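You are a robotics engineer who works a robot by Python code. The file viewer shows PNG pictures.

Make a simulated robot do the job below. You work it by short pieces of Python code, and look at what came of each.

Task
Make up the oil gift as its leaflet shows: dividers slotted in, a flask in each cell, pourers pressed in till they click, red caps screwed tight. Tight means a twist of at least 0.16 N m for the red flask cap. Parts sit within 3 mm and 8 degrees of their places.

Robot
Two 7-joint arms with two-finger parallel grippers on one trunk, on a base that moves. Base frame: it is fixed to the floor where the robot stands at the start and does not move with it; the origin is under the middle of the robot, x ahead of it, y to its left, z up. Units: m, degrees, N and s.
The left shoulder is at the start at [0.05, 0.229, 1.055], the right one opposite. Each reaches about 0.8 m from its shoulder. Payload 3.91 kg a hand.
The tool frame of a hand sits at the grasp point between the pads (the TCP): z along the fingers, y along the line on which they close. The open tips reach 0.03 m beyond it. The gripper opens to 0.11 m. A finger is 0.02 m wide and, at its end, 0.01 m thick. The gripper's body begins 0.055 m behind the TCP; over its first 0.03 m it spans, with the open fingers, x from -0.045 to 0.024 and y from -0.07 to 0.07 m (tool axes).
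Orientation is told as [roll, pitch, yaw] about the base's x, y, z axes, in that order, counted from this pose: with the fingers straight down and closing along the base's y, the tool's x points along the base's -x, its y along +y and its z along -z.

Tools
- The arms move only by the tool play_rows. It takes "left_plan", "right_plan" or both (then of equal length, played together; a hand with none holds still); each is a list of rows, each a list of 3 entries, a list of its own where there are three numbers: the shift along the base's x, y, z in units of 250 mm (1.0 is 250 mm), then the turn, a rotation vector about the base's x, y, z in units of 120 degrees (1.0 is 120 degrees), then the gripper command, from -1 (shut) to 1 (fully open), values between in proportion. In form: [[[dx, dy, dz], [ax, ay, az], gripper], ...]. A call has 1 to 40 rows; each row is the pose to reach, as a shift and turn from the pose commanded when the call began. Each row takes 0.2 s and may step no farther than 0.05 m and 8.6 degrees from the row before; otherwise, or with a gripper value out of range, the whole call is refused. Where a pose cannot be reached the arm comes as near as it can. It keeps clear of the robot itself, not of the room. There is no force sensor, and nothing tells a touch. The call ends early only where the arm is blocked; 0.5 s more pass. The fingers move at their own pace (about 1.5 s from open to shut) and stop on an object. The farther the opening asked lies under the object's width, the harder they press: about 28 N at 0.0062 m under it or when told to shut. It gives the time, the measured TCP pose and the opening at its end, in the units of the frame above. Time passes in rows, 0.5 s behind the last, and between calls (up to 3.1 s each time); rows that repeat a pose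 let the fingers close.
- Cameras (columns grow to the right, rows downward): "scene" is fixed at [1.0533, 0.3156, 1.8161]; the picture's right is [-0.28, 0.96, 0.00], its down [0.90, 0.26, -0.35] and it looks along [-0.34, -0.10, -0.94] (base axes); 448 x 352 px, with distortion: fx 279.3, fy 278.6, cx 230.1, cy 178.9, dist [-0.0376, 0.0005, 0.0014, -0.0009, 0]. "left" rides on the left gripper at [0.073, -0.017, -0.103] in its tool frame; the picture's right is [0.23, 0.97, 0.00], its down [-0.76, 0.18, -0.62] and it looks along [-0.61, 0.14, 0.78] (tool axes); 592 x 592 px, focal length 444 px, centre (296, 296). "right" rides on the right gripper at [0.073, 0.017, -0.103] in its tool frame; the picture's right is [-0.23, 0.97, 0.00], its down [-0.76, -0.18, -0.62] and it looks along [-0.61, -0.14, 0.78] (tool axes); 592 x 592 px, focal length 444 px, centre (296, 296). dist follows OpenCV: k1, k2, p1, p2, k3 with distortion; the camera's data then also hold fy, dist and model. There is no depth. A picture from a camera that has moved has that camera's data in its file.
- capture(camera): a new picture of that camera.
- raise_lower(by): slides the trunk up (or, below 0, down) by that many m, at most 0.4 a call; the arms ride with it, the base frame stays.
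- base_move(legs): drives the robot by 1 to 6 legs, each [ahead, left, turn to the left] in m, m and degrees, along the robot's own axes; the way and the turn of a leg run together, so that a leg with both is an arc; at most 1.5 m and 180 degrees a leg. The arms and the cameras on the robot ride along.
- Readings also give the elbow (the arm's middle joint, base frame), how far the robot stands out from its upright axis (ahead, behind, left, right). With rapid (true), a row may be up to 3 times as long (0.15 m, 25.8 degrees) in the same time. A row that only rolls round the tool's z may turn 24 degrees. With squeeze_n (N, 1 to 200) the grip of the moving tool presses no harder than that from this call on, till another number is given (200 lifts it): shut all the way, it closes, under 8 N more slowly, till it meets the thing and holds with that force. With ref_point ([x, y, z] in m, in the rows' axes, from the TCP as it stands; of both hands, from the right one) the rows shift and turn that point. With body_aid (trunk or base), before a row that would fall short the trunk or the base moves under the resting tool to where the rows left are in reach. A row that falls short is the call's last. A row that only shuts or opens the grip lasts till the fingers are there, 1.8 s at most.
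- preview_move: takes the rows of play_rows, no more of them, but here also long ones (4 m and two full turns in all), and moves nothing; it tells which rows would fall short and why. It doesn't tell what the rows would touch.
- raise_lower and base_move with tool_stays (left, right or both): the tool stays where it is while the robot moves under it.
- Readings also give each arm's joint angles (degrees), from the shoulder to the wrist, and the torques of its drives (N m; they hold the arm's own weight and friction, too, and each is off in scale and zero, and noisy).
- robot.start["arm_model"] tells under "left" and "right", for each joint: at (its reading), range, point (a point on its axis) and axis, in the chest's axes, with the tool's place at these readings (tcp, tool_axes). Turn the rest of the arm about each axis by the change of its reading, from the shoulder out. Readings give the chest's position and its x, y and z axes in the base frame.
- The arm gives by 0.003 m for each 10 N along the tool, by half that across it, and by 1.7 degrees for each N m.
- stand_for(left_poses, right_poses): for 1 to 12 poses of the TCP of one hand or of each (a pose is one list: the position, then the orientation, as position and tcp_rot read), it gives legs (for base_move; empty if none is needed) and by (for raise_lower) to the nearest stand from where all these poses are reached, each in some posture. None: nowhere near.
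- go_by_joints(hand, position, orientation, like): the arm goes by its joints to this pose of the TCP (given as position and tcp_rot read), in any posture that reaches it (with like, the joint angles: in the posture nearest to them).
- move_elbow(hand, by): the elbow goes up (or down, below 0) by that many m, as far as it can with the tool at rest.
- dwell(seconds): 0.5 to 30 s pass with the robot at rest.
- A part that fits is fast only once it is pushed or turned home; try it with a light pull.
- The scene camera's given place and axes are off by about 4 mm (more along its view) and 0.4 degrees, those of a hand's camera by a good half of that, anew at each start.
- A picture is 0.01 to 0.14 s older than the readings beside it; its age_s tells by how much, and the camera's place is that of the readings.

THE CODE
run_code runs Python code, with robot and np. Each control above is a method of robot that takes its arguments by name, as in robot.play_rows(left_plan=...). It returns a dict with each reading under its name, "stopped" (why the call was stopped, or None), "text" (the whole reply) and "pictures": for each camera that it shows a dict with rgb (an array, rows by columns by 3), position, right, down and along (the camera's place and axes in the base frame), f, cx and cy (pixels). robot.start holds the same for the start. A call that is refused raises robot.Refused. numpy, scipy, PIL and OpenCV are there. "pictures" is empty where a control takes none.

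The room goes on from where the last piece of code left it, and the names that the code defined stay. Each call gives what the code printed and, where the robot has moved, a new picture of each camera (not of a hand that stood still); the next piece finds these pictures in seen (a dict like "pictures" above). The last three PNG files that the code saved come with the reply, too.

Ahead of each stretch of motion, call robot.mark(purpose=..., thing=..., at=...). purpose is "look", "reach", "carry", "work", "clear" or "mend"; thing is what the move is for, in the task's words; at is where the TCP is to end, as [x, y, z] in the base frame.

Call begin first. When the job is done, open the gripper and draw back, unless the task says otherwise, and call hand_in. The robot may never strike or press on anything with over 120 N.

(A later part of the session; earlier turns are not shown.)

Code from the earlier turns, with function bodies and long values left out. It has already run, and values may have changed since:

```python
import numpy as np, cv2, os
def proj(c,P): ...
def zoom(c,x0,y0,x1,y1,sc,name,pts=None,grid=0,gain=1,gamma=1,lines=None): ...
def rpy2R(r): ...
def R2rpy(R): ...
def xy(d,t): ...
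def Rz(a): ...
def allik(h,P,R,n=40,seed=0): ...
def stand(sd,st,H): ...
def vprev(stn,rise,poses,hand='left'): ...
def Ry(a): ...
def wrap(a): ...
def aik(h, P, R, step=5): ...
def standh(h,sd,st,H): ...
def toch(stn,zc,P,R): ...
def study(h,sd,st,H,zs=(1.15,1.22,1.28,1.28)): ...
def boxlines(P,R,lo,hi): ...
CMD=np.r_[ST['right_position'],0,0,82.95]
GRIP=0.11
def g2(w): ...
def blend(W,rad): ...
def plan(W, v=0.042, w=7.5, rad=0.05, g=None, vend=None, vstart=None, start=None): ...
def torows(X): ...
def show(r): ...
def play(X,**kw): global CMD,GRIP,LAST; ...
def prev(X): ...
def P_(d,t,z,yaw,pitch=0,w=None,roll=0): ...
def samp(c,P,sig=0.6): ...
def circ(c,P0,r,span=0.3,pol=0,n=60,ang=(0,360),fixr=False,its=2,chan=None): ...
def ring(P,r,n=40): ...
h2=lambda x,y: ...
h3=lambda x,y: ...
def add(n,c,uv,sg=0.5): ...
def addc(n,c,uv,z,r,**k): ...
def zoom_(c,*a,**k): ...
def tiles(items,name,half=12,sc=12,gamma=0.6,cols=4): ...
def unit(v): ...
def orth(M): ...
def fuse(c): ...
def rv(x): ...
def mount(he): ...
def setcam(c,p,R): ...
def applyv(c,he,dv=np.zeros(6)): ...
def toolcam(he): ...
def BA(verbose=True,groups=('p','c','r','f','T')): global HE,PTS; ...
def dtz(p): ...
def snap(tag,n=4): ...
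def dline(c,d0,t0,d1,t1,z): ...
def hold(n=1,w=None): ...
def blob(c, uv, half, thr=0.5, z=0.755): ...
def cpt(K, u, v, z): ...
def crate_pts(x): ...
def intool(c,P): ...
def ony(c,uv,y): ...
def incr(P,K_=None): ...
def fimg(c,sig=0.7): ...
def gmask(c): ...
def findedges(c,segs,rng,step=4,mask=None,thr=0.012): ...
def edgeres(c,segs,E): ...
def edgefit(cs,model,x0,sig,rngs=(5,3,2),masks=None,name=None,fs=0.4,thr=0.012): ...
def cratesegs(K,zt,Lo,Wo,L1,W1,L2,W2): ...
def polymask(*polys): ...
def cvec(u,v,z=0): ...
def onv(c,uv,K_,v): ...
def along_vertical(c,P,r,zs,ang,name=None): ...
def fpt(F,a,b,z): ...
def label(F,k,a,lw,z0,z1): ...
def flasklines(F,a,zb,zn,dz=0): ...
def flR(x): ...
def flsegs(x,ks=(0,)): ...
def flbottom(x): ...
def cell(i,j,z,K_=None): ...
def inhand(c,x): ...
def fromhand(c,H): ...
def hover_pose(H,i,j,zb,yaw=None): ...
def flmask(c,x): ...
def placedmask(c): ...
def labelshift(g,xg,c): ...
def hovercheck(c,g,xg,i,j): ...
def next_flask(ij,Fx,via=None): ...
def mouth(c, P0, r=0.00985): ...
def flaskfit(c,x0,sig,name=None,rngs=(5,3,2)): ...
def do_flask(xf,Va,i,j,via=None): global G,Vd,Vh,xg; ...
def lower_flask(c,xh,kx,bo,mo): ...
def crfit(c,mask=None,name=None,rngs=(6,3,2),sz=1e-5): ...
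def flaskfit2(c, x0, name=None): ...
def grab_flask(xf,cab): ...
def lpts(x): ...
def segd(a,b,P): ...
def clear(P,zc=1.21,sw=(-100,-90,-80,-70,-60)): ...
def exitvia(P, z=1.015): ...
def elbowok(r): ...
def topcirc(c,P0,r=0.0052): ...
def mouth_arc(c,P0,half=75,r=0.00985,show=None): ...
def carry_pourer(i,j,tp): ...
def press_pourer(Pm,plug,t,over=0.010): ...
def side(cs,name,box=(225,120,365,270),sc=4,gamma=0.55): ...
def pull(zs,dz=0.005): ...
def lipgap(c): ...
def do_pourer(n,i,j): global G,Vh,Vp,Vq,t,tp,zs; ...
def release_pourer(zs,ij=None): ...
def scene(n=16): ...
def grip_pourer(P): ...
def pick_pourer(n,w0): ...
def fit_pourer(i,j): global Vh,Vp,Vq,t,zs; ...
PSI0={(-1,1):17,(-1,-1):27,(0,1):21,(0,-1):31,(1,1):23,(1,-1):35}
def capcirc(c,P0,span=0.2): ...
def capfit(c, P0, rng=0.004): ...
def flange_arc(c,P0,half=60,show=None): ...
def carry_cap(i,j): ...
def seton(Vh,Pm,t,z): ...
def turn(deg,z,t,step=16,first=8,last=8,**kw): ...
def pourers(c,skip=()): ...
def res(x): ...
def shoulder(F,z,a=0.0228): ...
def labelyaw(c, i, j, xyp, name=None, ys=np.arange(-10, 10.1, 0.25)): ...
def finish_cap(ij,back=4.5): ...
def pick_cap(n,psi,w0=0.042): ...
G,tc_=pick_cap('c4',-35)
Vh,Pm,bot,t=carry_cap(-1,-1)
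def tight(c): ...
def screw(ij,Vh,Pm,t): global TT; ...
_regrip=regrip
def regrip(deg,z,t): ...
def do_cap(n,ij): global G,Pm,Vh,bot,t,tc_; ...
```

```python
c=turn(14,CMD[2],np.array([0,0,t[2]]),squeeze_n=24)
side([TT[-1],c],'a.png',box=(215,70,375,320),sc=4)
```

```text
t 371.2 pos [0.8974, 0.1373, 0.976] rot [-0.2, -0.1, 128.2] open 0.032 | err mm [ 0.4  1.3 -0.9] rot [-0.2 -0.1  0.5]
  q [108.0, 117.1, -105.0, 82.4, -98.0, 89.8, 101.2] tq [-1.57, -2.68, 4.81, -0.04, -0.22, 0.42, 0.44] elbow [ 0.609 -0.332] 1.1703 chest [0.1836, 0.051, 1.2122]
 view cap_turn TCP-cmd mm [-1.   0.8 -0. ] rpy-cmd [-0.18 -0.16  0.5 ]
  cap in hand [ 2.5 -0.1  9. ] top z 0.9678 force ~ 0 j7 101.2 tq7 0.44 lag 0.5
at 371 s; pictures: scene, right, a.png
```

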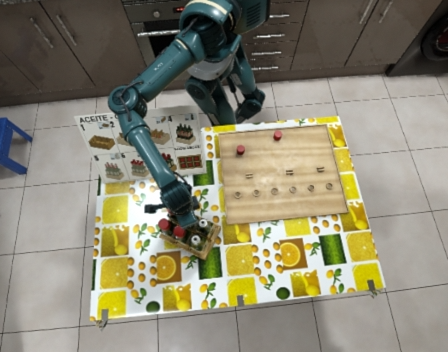

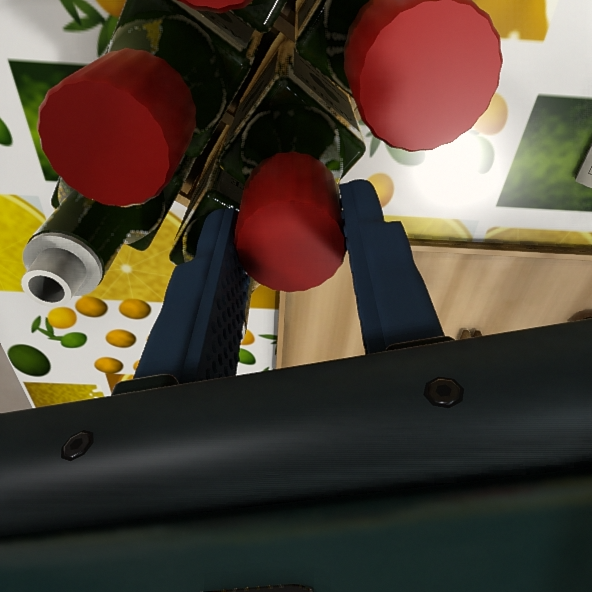

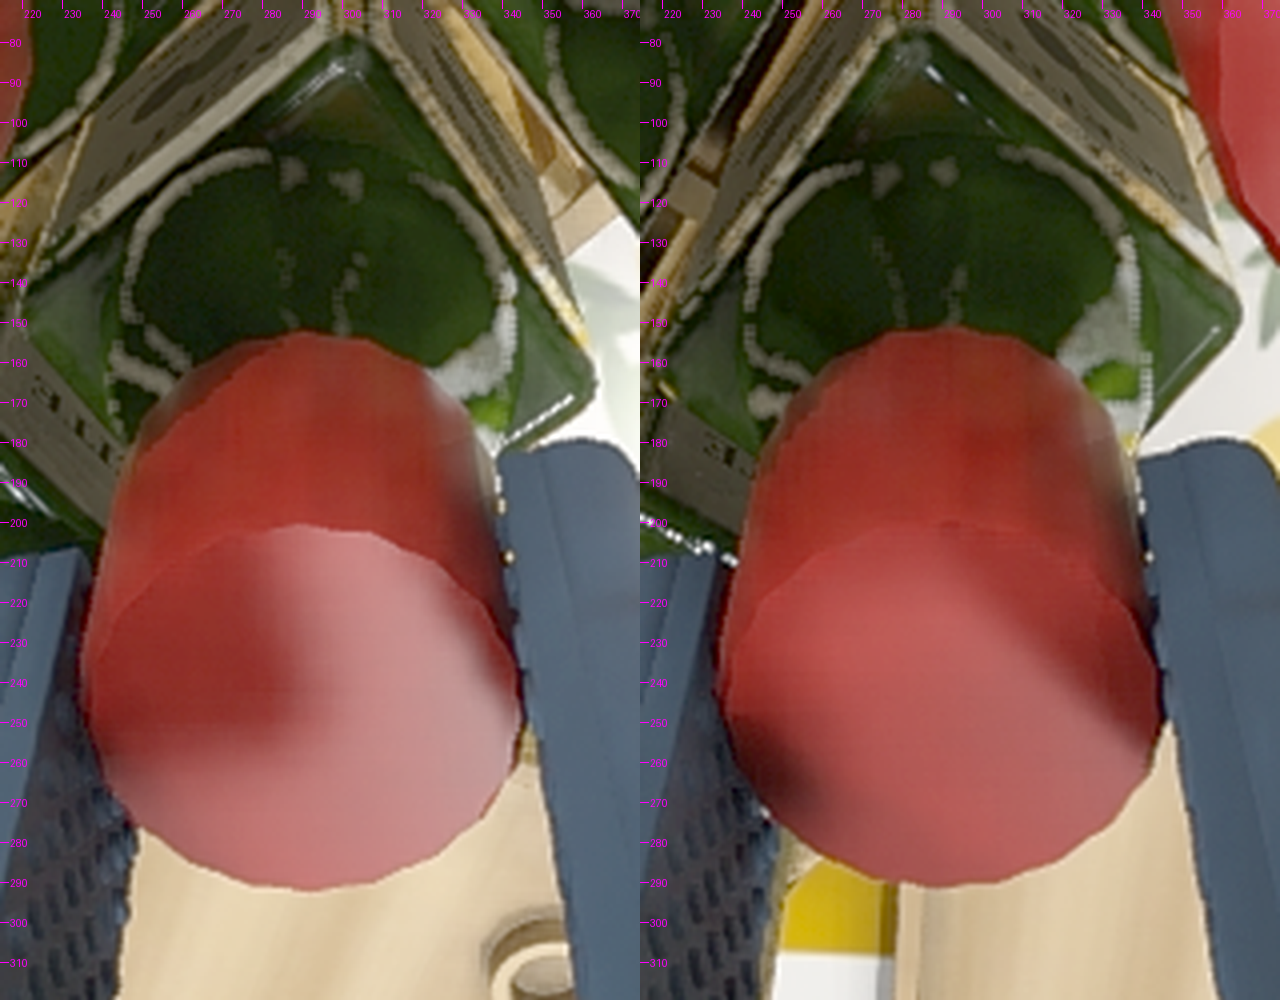

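```python
import inspect
def screw(ij,Vh,Pm,t):
    global TT
    dz=t[2]-0.0077;TT=[]
    c=seton(Vh,Pm,t,0.9802+dz);TT.append(c)
    top=c['tP'][2]-t[2];assert 0.972<top<0.9785,top
    robot.mark(purpose='work',thing='red cap',at=[float(CMD[0]),float(CMD[1]),0.977])
    a=min(332,168-c['q'][6]);tot=a
    c=turn(a,0.9782+dz,t,step=20,squeeze_n=24);TT.append(c)
    if not tight(c):
        c,t=regrip(a,0.9805+dz,t);c=turn(a,0.9757+dz,t,step=20);tot+=a;TT.append(c)
    if not tight(c):
        c,t=regrip(190,0.978+dz,t);c=turn(105,0.9755+dz,t);tot+=105;TT.append(c)
        while not (tight(c) and c['tq'][6]>0.32) and c['q'][6]<135:
            a=14 if tight(c) else 30
            c=turn(a,CMD[2]-0.0002,t);tot+=a;TT.append(c)
    print('TOTAL',tot,'tight',tight(c),'flask yaw',labelyaw(c,*ij,c['tP'][:2],'c.png'))
    return c
Vf=finish_cap((0,-1))
c=do_cap('c1',(1,1))
```

```text
t 372.4 pos [0.8977, 0.1363, 0.9762] rot [0.3, 0.0, 132.0] open 0.0319 | err mm [ 0.7  0.3 -1.9] rot [ 0.3  0.  -0.2]
  q [107.3, 116.7, -104.8, 82.0, -97.6, 89.9, 97.2] tq [0.05, -5.04, 6.83, 1.16, -0.31, -0.09, 0.06] elbow [ 0.606 -0.329] 1.1699 chest [0.184, 0.0508, 1.2122]
 view cap_square TCP-cmd mm [ 0.1  0.  -0.8] rpy-cmd [ 0.27 -0.06 -0.2 ]
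  flask yaw (-1.5, 0.418, [1, 2])
t 373.7 pos [0.8978, 0.1368, 0.9767] rot [0.2, 0.0, 132.0] open 0.0418 | err mm [ 0.8  0.8 -1.4] rot [ 0.2  0.  -0.2]
  q [107.2, 116.6, -104.7, 82.0, -97.5, 89.9, 97.3] tq [-0.83, -4.16, 5.47, 0.84, -0.03, 0.09, 0.05] elbow [ 0.611 -0.328] 1.1716 chest [0.1838, 0.0508, 1.2123]
22 rows; every row is in reach
t 378.5 pos [0.4333, 0.3526, 0.798] rot [-0.1, -0.1, -102.3] open 0.0478 | err mm [ 0.   0.6 -1.5] rot [-0.1 -0.1  0.1]
  q [79.9, 47.4, -124.9, 115.5, -118.2, 56.5, 84.2] tq [11.26, 2.32, 3.72, 2.48, -0.01, 0.13, -0.02] elbow [ 0.711 -0.004] 1.163 chest [0.1856, 0.0506, 1.2122]
  leaflet clearance (axis) 0.198 0.259
 view cap_open TCP-cmd mm [-0.1  0.3 -1. ] rpy-cmd [-0.06 -0.08  0.17]
  cap in tool [-0.1  0.6  7.8] 0.0155 0.1352004265234467
t 379.9 pos [0.4334, 0.3526, 0.7983] rot [-0.1, -0.1, -102.3] open 0.032 | err mm [ 0.1  0.6 -1.2] rot [-0.1 -0.1  0.1]
  q [79.9, 47.5, -124.8, 115.6, -118.2, 56.6, 84.2] tq [10.54, 1.33, 3.97, 2.71, -0.08, 0.1, 0.04] elbow [ 0.711 -0.004] 1.163 chest [0.1856, 0.0506, 1.2122]
 view cap_closed TCP-cmd mm [-0.1  0.3 -0.7] rpy-cmd [-0.07 -0.08  0.17]
  held [0.6 0.2 7.8] 0.0153 0.13804425072902934
21 rows; every row is in reach
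t 384.5 pos [0.963, 0.1813, 1.0206] rot [0.2, 0.3, 22.8] open 0.032 | err mm [ 1.3 -0.7 -0.4] rot [ 0.2  0.3 -0.2]
  q [98.8, 99.5, -96.3, 56.6, -92.3, 91.3, -162.7] tq [2.52, -1.32, 4.56, 1.1, -0.09, 0.08, 0.12] elbow [ 0.669 -0.269] 1.2038 chest [0.1847, 0.0494, 1.211]
 view cap_hover TCP-cmd mm [ 0.9 -0.7  0.2] rpy-cmd [ 0.2   0.22 -0.21]
  held [0.5 0.3 7.8] 0.0153 0.12270240675695471
  neck off expected [0.4 0.6 0. ] 0.339 neck-cap [ -0.3   1.2 -27.7]
t 386.1 pos [0.9612, 0.1839, 0.982] rot [0.2, 0.0, 22.6] open 0.032 | err mm [-0.2  0.5  1.7] rot [ 0.2  0.  -0.4]
  q [95.6, 98.8, -102.7, 56.1, -86.5, 83.6, -162.6] tq [1.43, -0.81, 2.98, 0.53, 0.15, -0.24, 0.08] elbow [ 0.672 -0.264] 1.2044 chest [0.1831, 0.0503, 1.2125]
 view cap_on TCP-cmd mm [-1.  -0.   3.3] rpy-cmd [ 0.18 -0.01 -0.35]
  held [0.6 0.1 7.8] cap top z 0.9758 force ~ 11
t 390.3 pos [0.9598, 0.1837, 0.9795] rot [-0.1, -0.2, 52.4] open 0.032 | err mm [-1.4  0.1  1.2] rot [-0.1 -0.2  0. ]
  q [96.7, 99.0, -104.6, 56.7, -86.5, 82.8, 168.1] tq [1.15, -1.26, 3.41, 0.67, 0.15, -0.03, 0.09] elbow [ 0.675 -0.261] 1.2058 chest [0.1849, 0.05, 1.215]
 view cap_turn TCP-cmd mm [-1.3  0.   1.9] rpy-cmd [-0.09 -0.16 -0.01]
  cap in hand [0.5 0.1 7.8] top z 0.9724 force ~ 6 j7 168.1 tq7 0.09 lag -0.01
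t 395.9 pos [0.9603, 0.1835, 0.9798] rot [-0.2, -0.1, 22.9] open 0.0318 | err mm [-0.6  0.3 -0.8] rot [-0.2 -0.1 -0.1]
  q [97.5, 99.2, -104.2, 56.9, -87.4, 83.6, -162.2] tq [2.49, -1.32, 4.7, 0.27, -0.05, 0.13, 0.1] elbow [ 0.671 -0.265] 1.202 chest [0.1847, 0.0513, 1.2123]
 view cap_regrip TCP-cmd mm [-0.9 -0.3  0. ] rpy-cmd [-0.13 -0.06 -0.15]
  cap in hand [0.7 0.3 7.8]
t 400.2 pos [0.96, 0.1826, 0.9787] rot [-0.2, -0.1, 52.1] open 0.0318 | err mm [-0.9 -0.6  2.9] rot [-0.2 -0.1 -0.3]
  q [96.5, 98.9, -104.9, 56.7, -86.3, 82.3, 168.6] tq [1.19, -1.06, 2.89, 0.41, 0.2, 0.04, 0.11] elbow [ 0.672 -0.269] 1.2032 chest [0.1842, 0.0493, 1.2157]
 view cap_turn TCP-cmd mm [-0.7  0.3  2.8] rpy-cmd [-0.2  -0.08 -0.35]
  cap in hand [0.8 0.1 7.8] top z 0.9708 force ~ 9 j7 168.6 tq7 0.11 lag -0.35
t 404.6 pos [0.9601, 0.1826, 0.9782] rot [0.0, -0.2, -117.5] open 0.032 | err mm [-0.7 -0.5  0.1] rot [ 0.  -0.2  0.1]
  q [94.9, 98.9, -103.6, 56.6, -85.9, 82.4, -22.1] tq [2.68, -1.14, 4.99, -0.22, -0.04, 0.17, 0.05] elbow [ 0.672 -0.267] 1.2054 chest [0.1856, 0.0506, 1.2135]
 view cap_regrip TCP-cmd mm [-0.5 -0.3  0.4] rpy-cmd [-0.04 -0.15  0.17]
  cap in hand [0.1 0.1 7.8]
t 406.7 pos [0.9605, 0.1827, 0.9764] rot [0.4, 0.0, 137.7] open 0.0323 | err mm [-0.3 -0.5  0.8] rot [0.4 0.  0.3]
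  q [97.3, 98.7, -105.9, 56.3, -86.3, 82.5, 82.6] tq [2.8, -2.95, 5.07, 0.03, 0.15, -0.47, 0.37] elbow [ 0.67  -0.264] 1.2025 chest [0.1846, 0.0504, 1.2143]
 view cap_turn TCP-cmd mm [-0.7 -0.8  1.5] rpy-cmd [0.32 0.04 0.34]
  cap in hand [0.6 0.2 7.8] top z 0.9693 force ~ 5 j7 82.6 tq7 0.37 lag 0.34
TOTAL 766.2 tight True flask yaw (-5.0, 0.365, [1, 2])
at 407 s; pictures: scene, right, a.png, c.png
```

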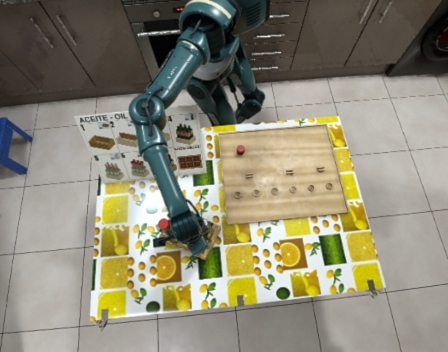

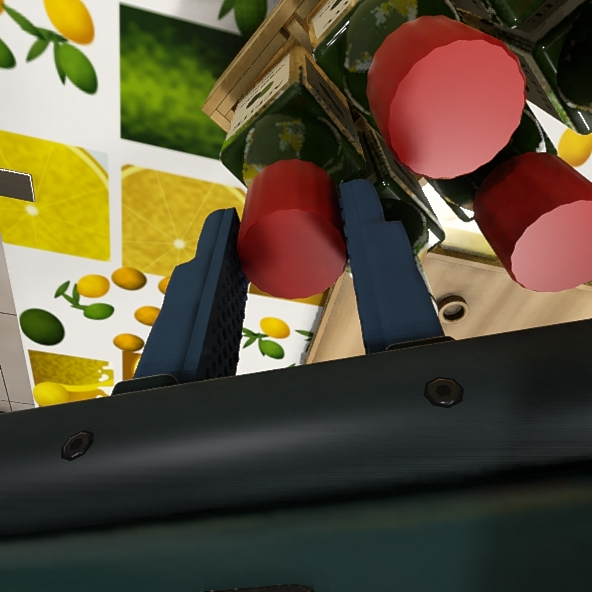

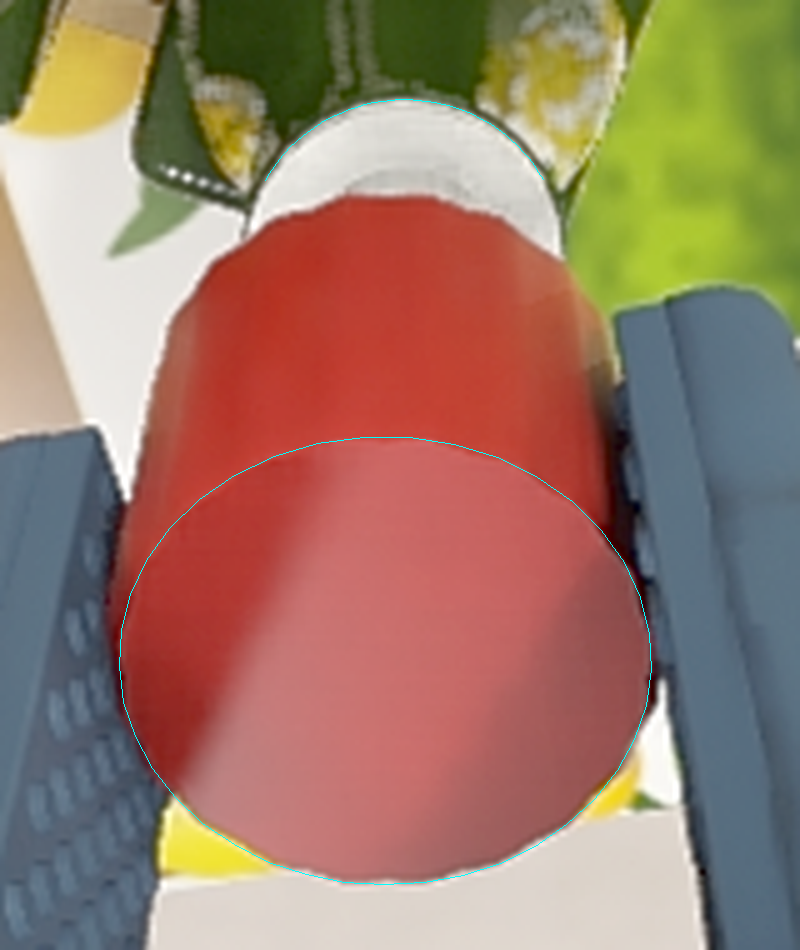

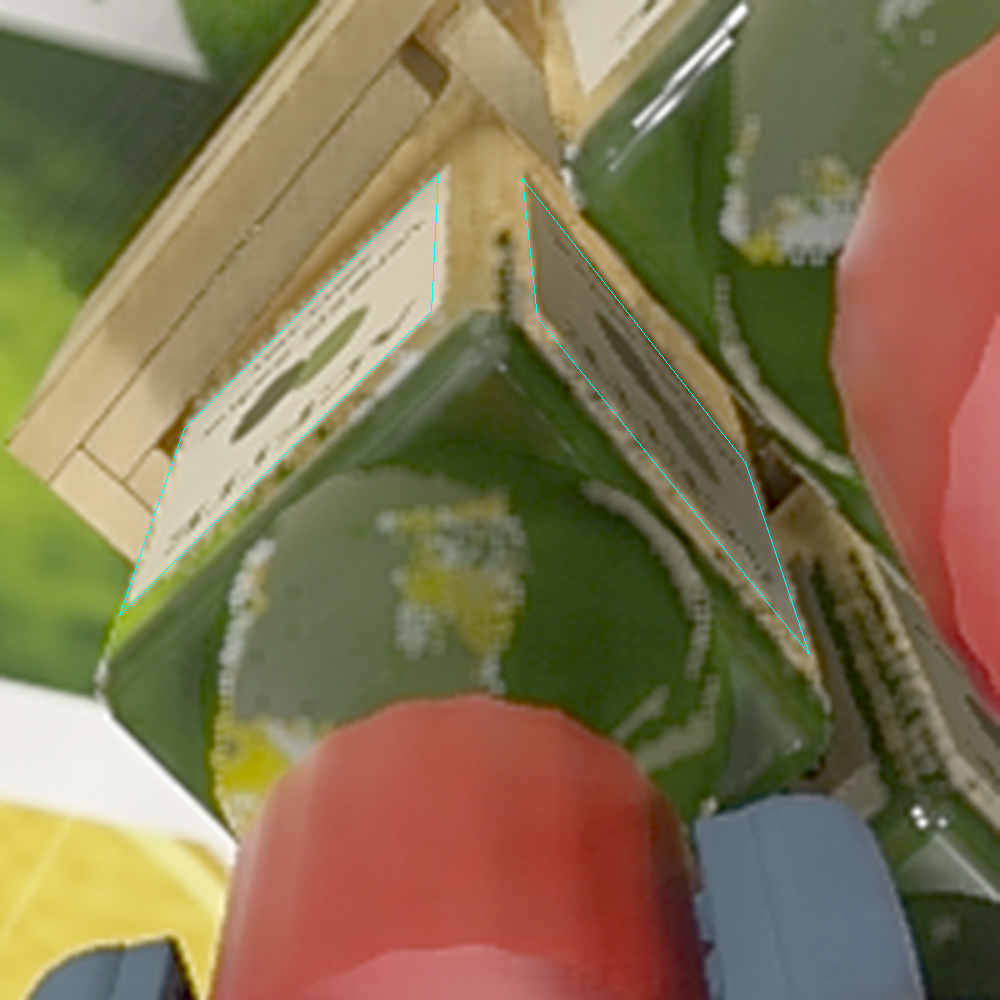

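```python
def prev(X):
    X=np.array(X)
    if len(X)>40: X=X[np.unique(np.linspace(0,len(X)-1,40).round().astype(int))]
    tx=robot.preview_move(right_plan=torows(X))['text'];print(len(X),'rows;',tx);assert 'every row' in tx
Vf=finish_cap((1,1))
c=do_cap('c2',(1,-1))
```

```text
t 407.2 pos [0.961, 0.1832, 0.9764] rot [0.2, 0.2, 141.8] open 0.0321 | err mm [ 0.2  0.  -0.4] rot [ 0.2  0.2 -0.1]
  q [97.0, 98.9, -105.4, 56.6, -86.4, 82.3, 78.8] tq [1.93, -0.96, 4.47, 0.32, 0.1, 0.22, -0.03] elbow [ 0.67  -0.266] 1.2038 chest [0.185, 0.0507, 1.2142]
 view cap_square TCP-cmd mm [-0.  -0.2 -0.2] rpy-cmd [ 0.14  0.16 -0.13]
  flask yaw (-1.0, 0.379, [1, 2])
t 407.7 pos [0.9609, 0.183, 0.9764] rot [0.1, 0.2, 141.8] open 0.042 | err mm [ 0.1 -0.2 -0.4] rot [ 0.1  0.2 -0.1]
  q [97.0, 99.0, -105.4, 56.7, -86.4, 82.3, 78.8] tq [2.51, -1.66, 4.52, -0.28, -0.02, 0.22, 0.02] elbow [ 0.668 -0.266] 1.2073 chest [0.185, 0.0507, 1.2143]
21 rows; every row is in reach
t 412.3 pos [0.542, 0.2181, 0.7977] rot [0.1, -0.2, -91.9] open 0.0472 | err mm [ 0.3 -0.4 -1.8] rot [ 0.1 -0.2 -0.3]
  q [67.4, 82.7, -123.4, 129.9, -135.3, 53.2, 58.9] tq [4.24, 3.76, 2.22, 3.2, -0.23, 0.04, 0.11] elbow [ 0.705 -0.197] 1.1818 chest [0.1862, 0.0497, 1.2116]
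  leaflet clearance (axis) 0.183 0.139
 view cap_open TCP-cmd mm [-0.5 -0.9 -1.1] rpy-cmd [ 0.16 -0.21 -0.32]
  cap in tool [0.7 0.8 7.8] 0.0155 0.09941734531740339
t 413.5 pos [0.5419, 0.218, 0.7975] rot [0.1, -0.3, -91.4] open 0.0318 | err mm [ 0.2 -0.5 -2. ] rot [ 0.1 -0.3  0.2]
  q [67.4, 82.6, -123.4, 129.9, -135.3, 53.2, 58.5] tq [4.37, 4.5, 2.52, 3.8, -0.1, 0.12, 0.0] elbow [ 0.705 -0.197] 1.1818 chest [0.1862, 0.0497, 1.2116]
 view cap_closed TCP-cmd mm [-1.  -0.1 -1.4] rpy-cmd [ 0.15 -0.24  0.15]
  held [0.7 0.2 7.8] 0.0155 0.10056438394429909
20 rows; every row is in reach
t 418.0 pos [0.9075, 0.1901, 1.0192] rot [0.1, -0.1, 34.9] open 0.0318 | err mm [ 0.1  0.6 -1.8] rot [ 0.1 -0.1 -0.1]
  q [80.7, 107.2, -85.3, 76.9, -86.3, 86.4, -162.3] tq [1.81, 3.66, 5.63, 0.34, -0.06, 0.11, 0.08] elbow [ 0.643 -0.297] 1.2272 chest [0.1848, 0.0494, 1.2135]
 view cap_hover TCP-cmd mm [-0.4  0.7 -0.6] rpy-cmd [ 0.12 -0.15 -0.08]
  held [0.6 0.1 7.8] 0.0155 0.09504823702314869
  neck off expected [-0.7 -0.2  0. ] 0.363 neck-cap [ -0.5  -1.  -26.9]
t 419.7 pos [0.9063, 0.1889, 0.9816] rot [0.2, -0.2, 34.8] open 0.0318 | err mm [-0.5  0.3  1.3] rot [ 0.2 -0.2 -0.2]
  q [78.8, 106.5, -91.3, 76.3, -83.9, 78.8, -162.7] tq [0.07, 2.63, 3.4, -0.25, 0.1, 0.09, 0.01] elbow [ 0.645 -0.298] 1.2273 chest [0.1829, 0.0506, 1.2141]
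 view cap_on TCP-cmd mm [-0.7  0.2  2.2] rpy-cmd [ 0.2  -0.23 -0.17]
  held [0.6 0.2 7.8] cap top z 0.9747 force ~ 7
t 423.9 pos [0.907, 0.188, 0.9804] rot [0.0, -0.1, 64.2] open 0.0318 | err mm [ 0.4 -0.8  2.1] rot [ 0.  -0.1 -0.1]
  q [70.0, 106.5, -86.4, 76.4, -80.5, 76.1, 167.6] tq [0.51, 5.87, 4.13, -0.52, 0.07, 0.1, 0.13] elbow [ 0.648 -0.294] 1.2387 chest [0.1845, 0.05, 1.2143]
 view cap_turn TCP-cmd mm [-1.3 -0.5  2.8] rpy-cmd [ 0.01 -0.17 -0.1 ]
  cap in hand [0.5 0.2 7.8] top z 0.9733 force ~ 9 j7 167.6 tq7 0.13 lag -0.1
t 429.7 pos [0.9069, 0.1877, 0.9809] rot [0.2, -0.1, 35.0] open 0.032 | err mm [ 0.6 -0.5  0.3] rot [ 0.2 -0.1  0. ]
  q [77.9, 106.6, -90.7, 76.5, -83.4, 78.7, -162.7] tq [1.22, 3.62, 5.63, -0.33, -0.24, 0.27, 0.12] elbow [ 0.646 -0.293] 1.2249 chest [0.1852, 0.0496, 1.2115]
 view cap_regrip TCP-cmd mm [-0.1  0.2  0.5] rpy-cmd [ 0.22 -0.11 -0.12]
  cap in hand [0.2 0.2 7.8]
t 434.0 pos [0.9067, 0.1882, 0.9773] rot [0.0, 0.0, 63.9] open 0.032 | err mm [ 0.4 -0.1  1.5] rot [ 0.   0.  -0.4]
  q [72.5, 106.4, -88.6, 76.4, -81.3, 76.2, 168.0] tq [0.48, 5.32, 4.56, 0.17, -0.02, 0.17, 0.08] elbow [ 0.646 -0.294] 1.2343 chest [0.1832, 0.0501, 1.2145]
 view cap_turn TCP-cmd mm [-0.5 -0.3  2. ] rpy-cmd [ 0.03 -0.03 -0.37]
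  cap in hand [0.4 0.3 7.8] top z 0.97 force ~ 7 j7 168.0 tq7 0.08 lag -0.37
t 438.4 pos [0.9066, 0.1895, 0.9771] rot [0.1, -0.1, -105.8] open 0.0313 | err mm [ 0.3  1.3 -1. ] rot [ 0.1 -0.1 -0.1]
  q [76.2, 106.2, -90.6, 76.3, -82.9, 77.5, -21.9] tq [1.72, 4.29, 5.65, -0.39, -0.12, 0.12, 0.04] elbow [ 0.649 -0.291] 1.2312 chest [0.1836, 0.0502, 1.2144]
 view cap_regrip TCP-cmd mm [-0.7  1.1 -0.4] rpy-cmd [ 0.05 -0.1  -0.12]
  cap in hand [0.2 0.2 7.8]
t 440.5 pos [0.9061, 0.1897, 0.9764] rot [0.0, -0.3, 149.7] open 0.0323 | err mm [-0.2  1.4  0.8] rot [ 0.  -0.3  0.4]
  q [74.7, 106.1, -90.1, 76.1, -81.8, 76.7, 82.2] tq [0.39, 5.82, 4.38, -1.26, -0.4, 0.5, 0.37] elbow [ 0.648 -0.292] 1.2337 chest [0.1834, 0.0504, 1.2149]
 view cap_turn TCP-cmd mm [-0.7  0.3  1. ] rpy-cmd [ 0.   -0.31  0.43]
  cap in hand [1.  0.3 7.7] top z 0.9688 force ~ 3 j7 82.2 tq7 0.37 lag 0.43
TOTAL 766.4 tight True flask yaw (-5.0, 0.448, [1, 2])
at 440 s; pictures: scene, right, a.png, c.png
```

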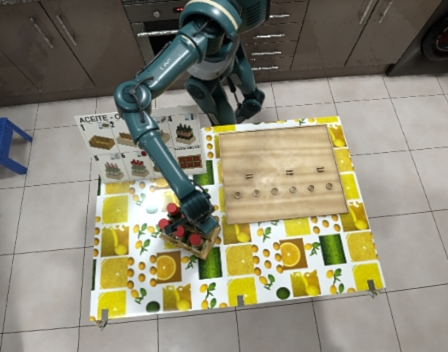

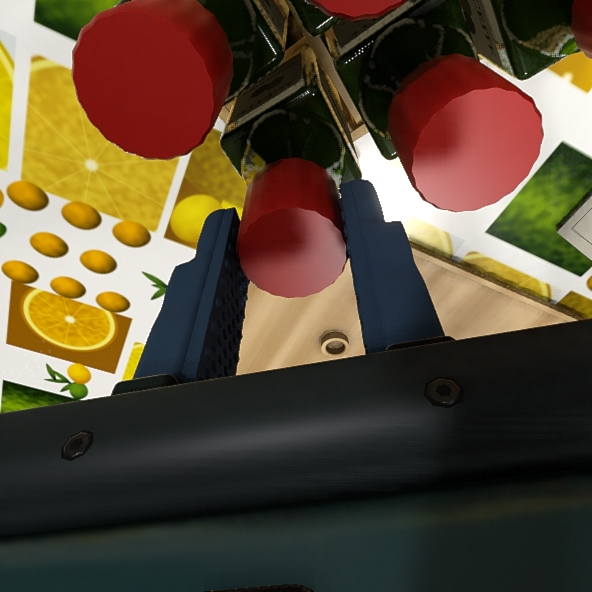

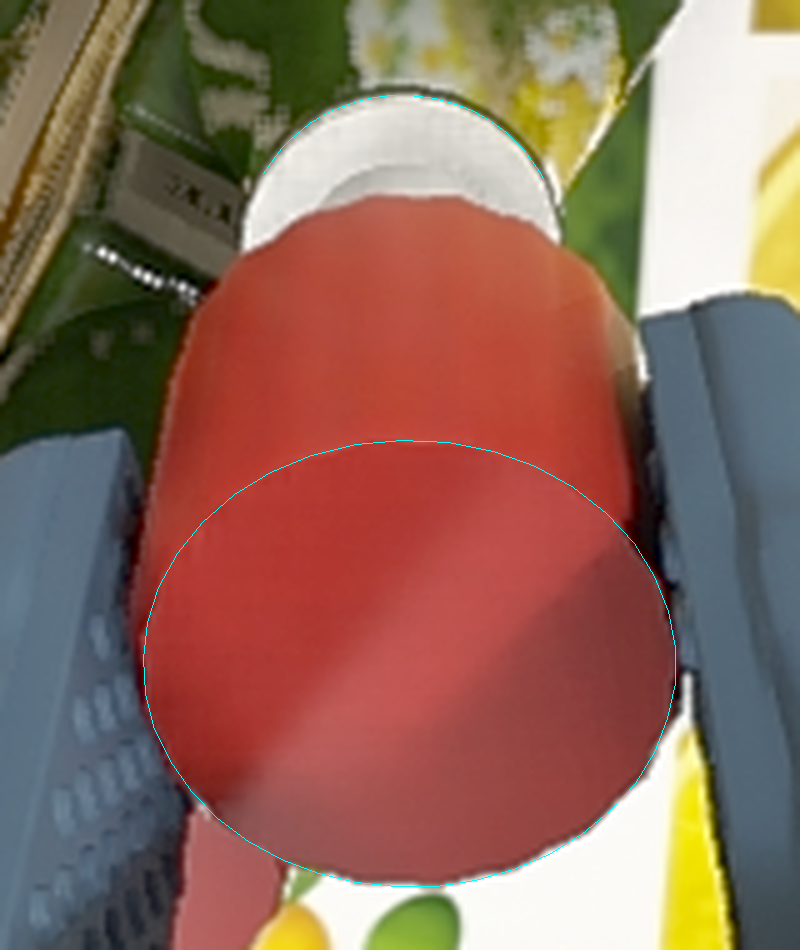

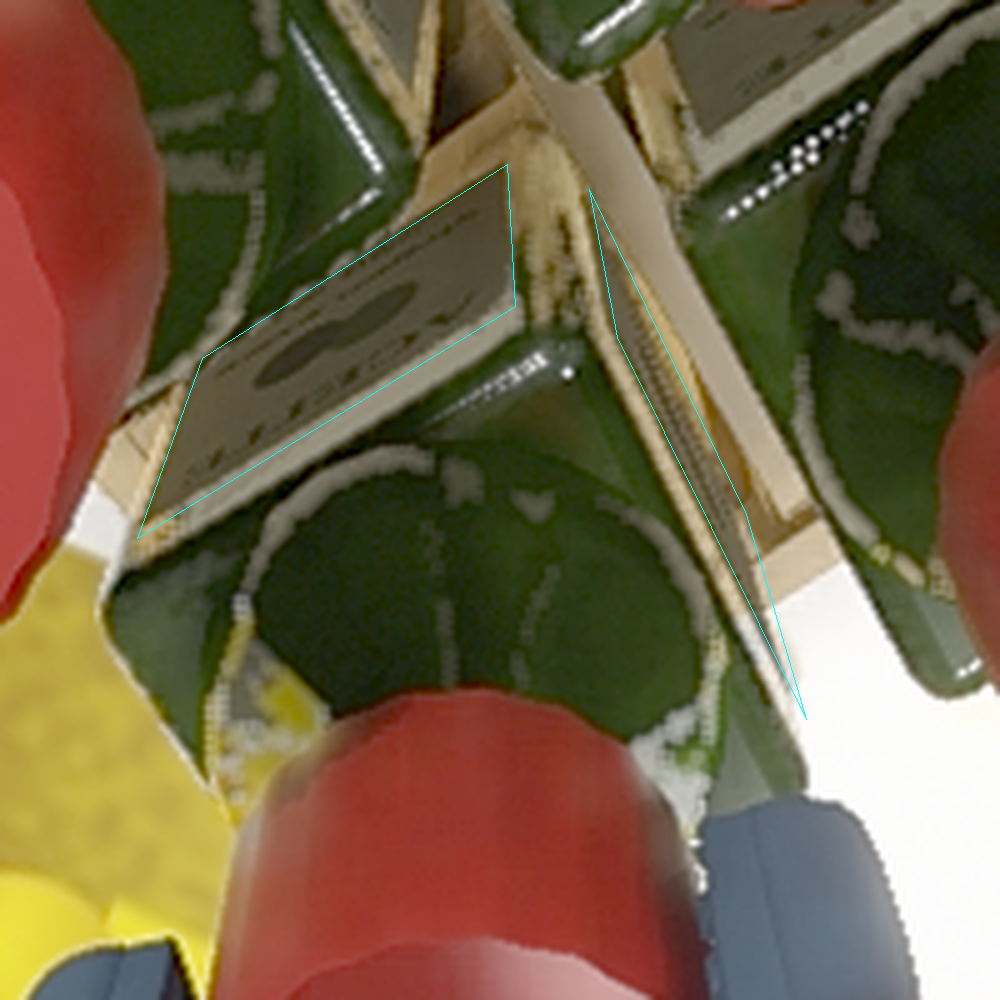

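```python
Vf=finish_cap((1,-1))
print(CMD,GRIP)
```

```text
t 441.0 pos [0.9061, 0.1874, 0.9758] rot [0.0, -0.4, 153.8] open 0.0322 | err mm [-0.2 -0.9 -1. ] rot [ 0.  -0.4  0. ]
  q [74.5, 106.2, -90.0, 76.0, -81.7, 76.8, 78.0] tq [1.78, 6.53, 5.22, -1.43, -0.39, 0.17, -0.02] elbow [ 0.648 -0.294] 1.2321 chest [0.1834, 0.0502, 1.2148]
 view cap_square TCP-cmd mm [-1.3 -0.7 -0.7] rpy-cmd [ 0.05 -0.41 -0.01]
  flask yaw (-1.0, 0.399, [1, 2])
t 441.6 pos [0.9064, 0.1886, 0.9765] rot [0.2, 0.0, 153.7] open 0.0421 | err mm [ 0.1  0.3 -0.3] rot [ 0.2  0.  -0.1]
  q [74.3, 106.2, -89.9, 76.1, -82.0, 76.8, 78.2] tq [2.66, 4.66, 5.12, -0.38, -0.05, 0.13, 0.01] elbow [ 0.648 -0.294] 1.2321 chest [0.1836, 0.0502, 1.2149]
[   0.9063    0.1883    0.9768    0.        0.     -206.2   ] 0.042
at 442 s; pictures: scene, right, c.png
```

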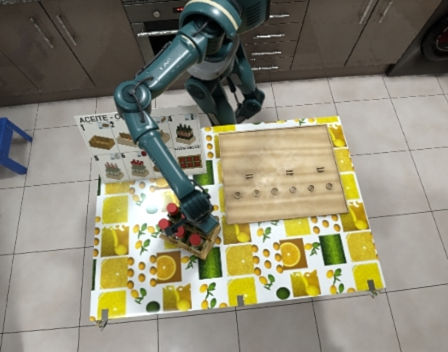

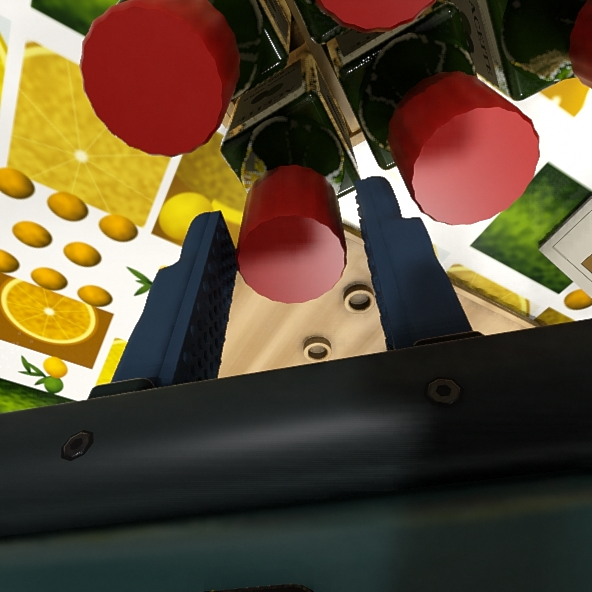

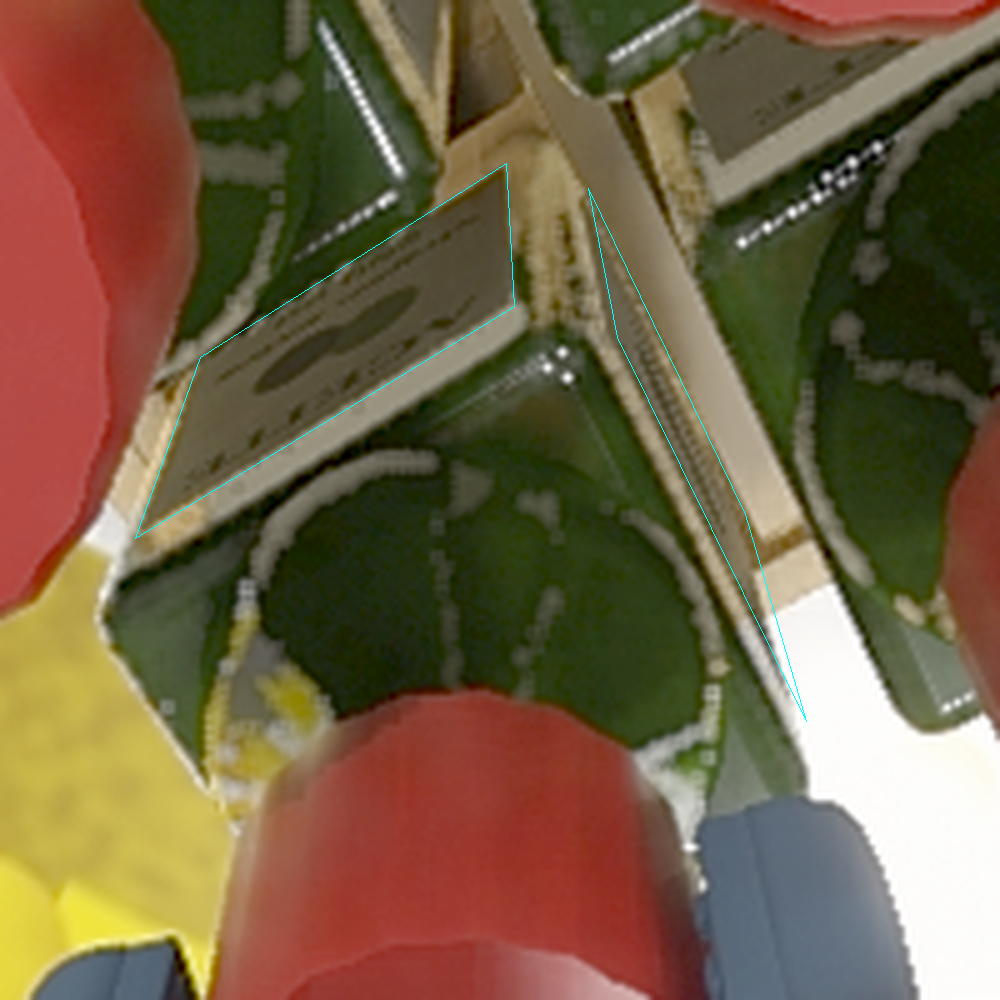

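```python
end=[0.875,0.225,1.125,0,0,-85,0.11]
W=[[CMD[0],CMD[1],1.035,0,0,CMD[5],0.042],end]
X=plan(W,rad=0.02)
print(np.round(X,3)[:8]);prev(X)
robot.mark(purpose='clear',thing='oil gift',at=end[:3])
play(X)
Vend=snap('final')
```

```text
[[   0.906    0.188    0.993    0.       0.    -206.2      0.042]
 [   0.906    0.188    1.02     0.       0.    -205.868    0.042]
 [   0.905    0.19     1.033    0.       0.    -201.206    0.045]
 [   0.903    0.192    1.043    0.       0.    -193.85     0.049]
 [   0.901    0.194    1.05     0.       0.    -186.382    0.053]
 [   0.899    0.197    1.055    0.       0.    -178.913    0.057]
 [   0.897    0.199    1.061    0.       0.    -171.445    0.061]
 [   0.895    0.201    1.066    0.       0.    -163.977    0.066]]
19 rows; every row is in reach
t 445.9 pos [0.8746, 0.2246, 1.1235] rot [0.2, 0.1, -84.7] open 0.1076 | err mm [-0.4 -0.4 -1.5] rot [0.2 0.1 0.3]
  q [80.2, 103.3, -65.0, 80.6, -90.3, 105.5, -34.5] tq [2.18, 3.26, 5.87, 0.13, -0.09, 0.13, 0.05] elbow [ 0.657 -0.286] 1.2342 chest [0.1848, 0.0508, 1.2157]
 view final TCP-cmd mm [-1.1  0.  -0.5] rpy-cmd [0.13 0.09 0.21]
at 446 s; pictures: scene, right
```

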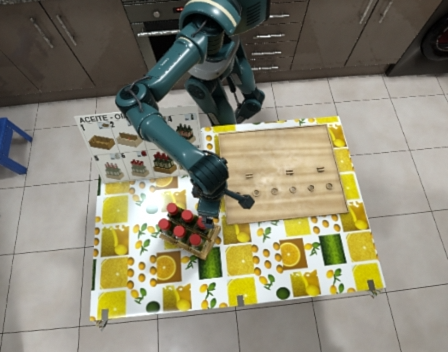

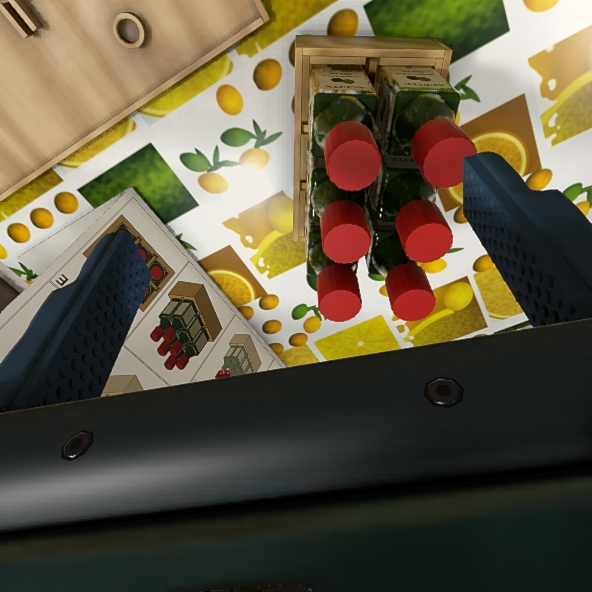

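```python
c=Vend
x=crfit(c,placedmask(c),rngs=(4,2))
Kf=x[:3]
L=[]
for i in (-1,0,1):
    for j in (-1,1):
        P,r,s=capfit(c,cell(i,j,0.969))
        d=(incr(P,Kf)-incr(cell(i,j,0.969,Kf),Kf))*1000
        print((i,j),np.round(P,4),r,round(s,3),'off mm',np.round(d,1))
        L.append(proj(c,ring(P,r)))
zoom(c,270,20,500,340,3,'a.png',lines=L,gamma=0.8)
S=scene(6)
zoom(S,145,185,235,270,10,'b.png',lines=[proj(S,ring(cell(i,j,0.969),0.0155)) for i in (-1,0,1) for j in (-1,1)])
zoom(c,60,190,280,400,4,'c.png',gamma=0.9)
```

```text
edgefit n 170 inliers 159 med 0.19
  crate [ 0.9254  0.1305 -8.8048  0.816 ]
(-1, -1) [0.8885 0.081  0.969 ] 0.0155 0.134 off mm [ 0.7 -1.1  0. ]
(-1, 1) [0.9434 0.0738 0.969 ] 0.0155 0.099 off mm [ 2.  -1.2  0. ]
(0, -1) [0.8972 0.1347 0.969 ] 0.0157 0.142 off mm [-0.2 -0.7  0. ]
(0, 1) [0.9519 0.1276 0.969 ] 0.0155 0.132 off mm [ 1.1 -1.   0. ]
(1, -1) [0.9052 0.1885 0.969 ] 0.0157 0.125 off mm [-1.1 -1.1  0. ]
(1, 1) [0.9616 0.1823 0.969 ] 0.0155 0.101 off mm [1.4 0.2 0. ]
at 446 s; pictures: a.png, b.png, c.png
```

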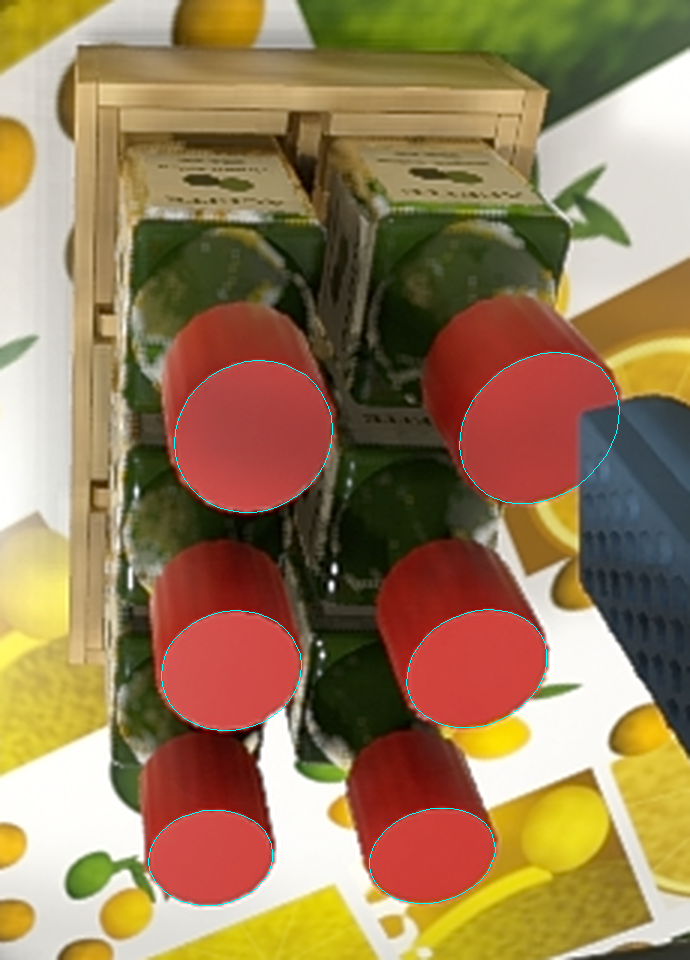

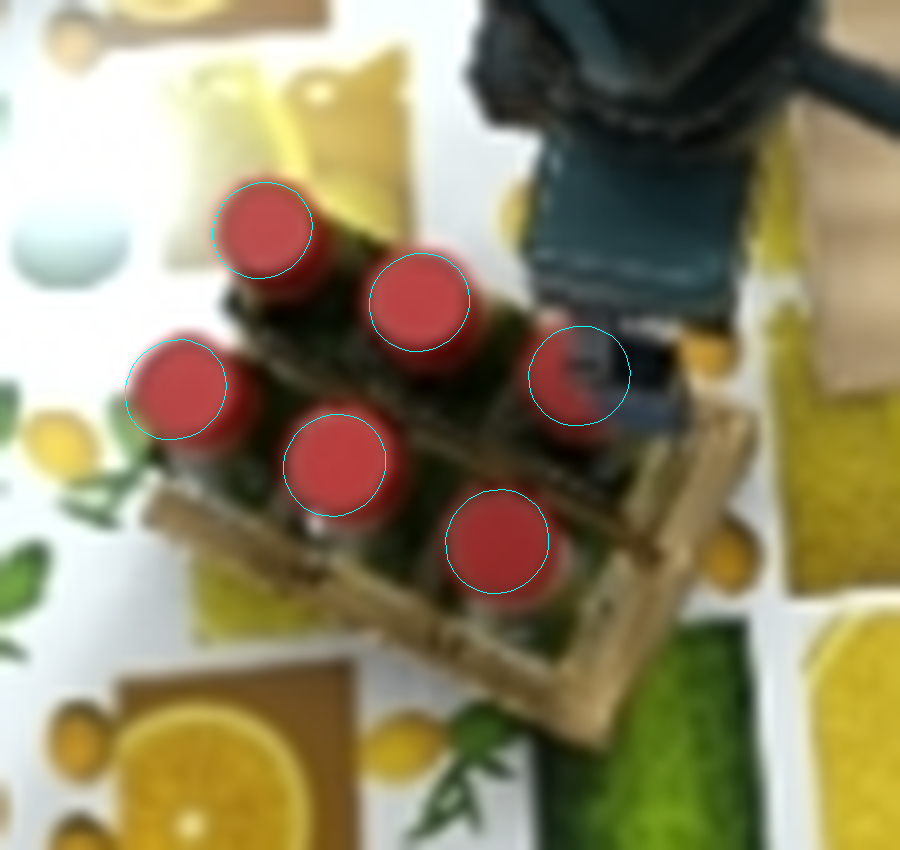

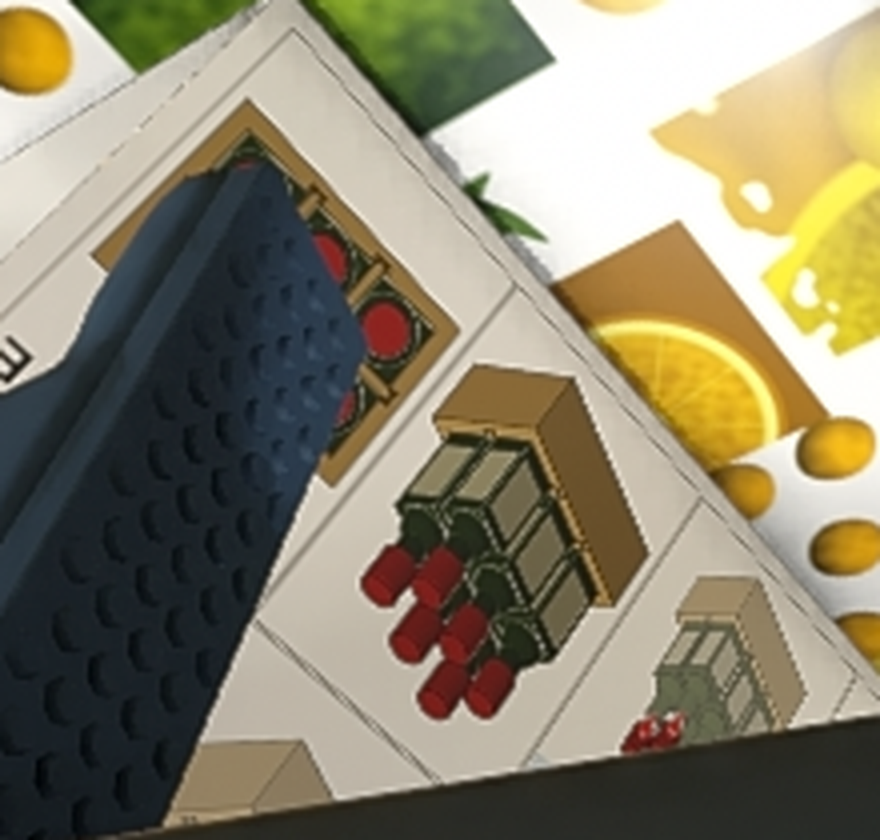

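Request:
hand_in()

```text
Handed in.
```

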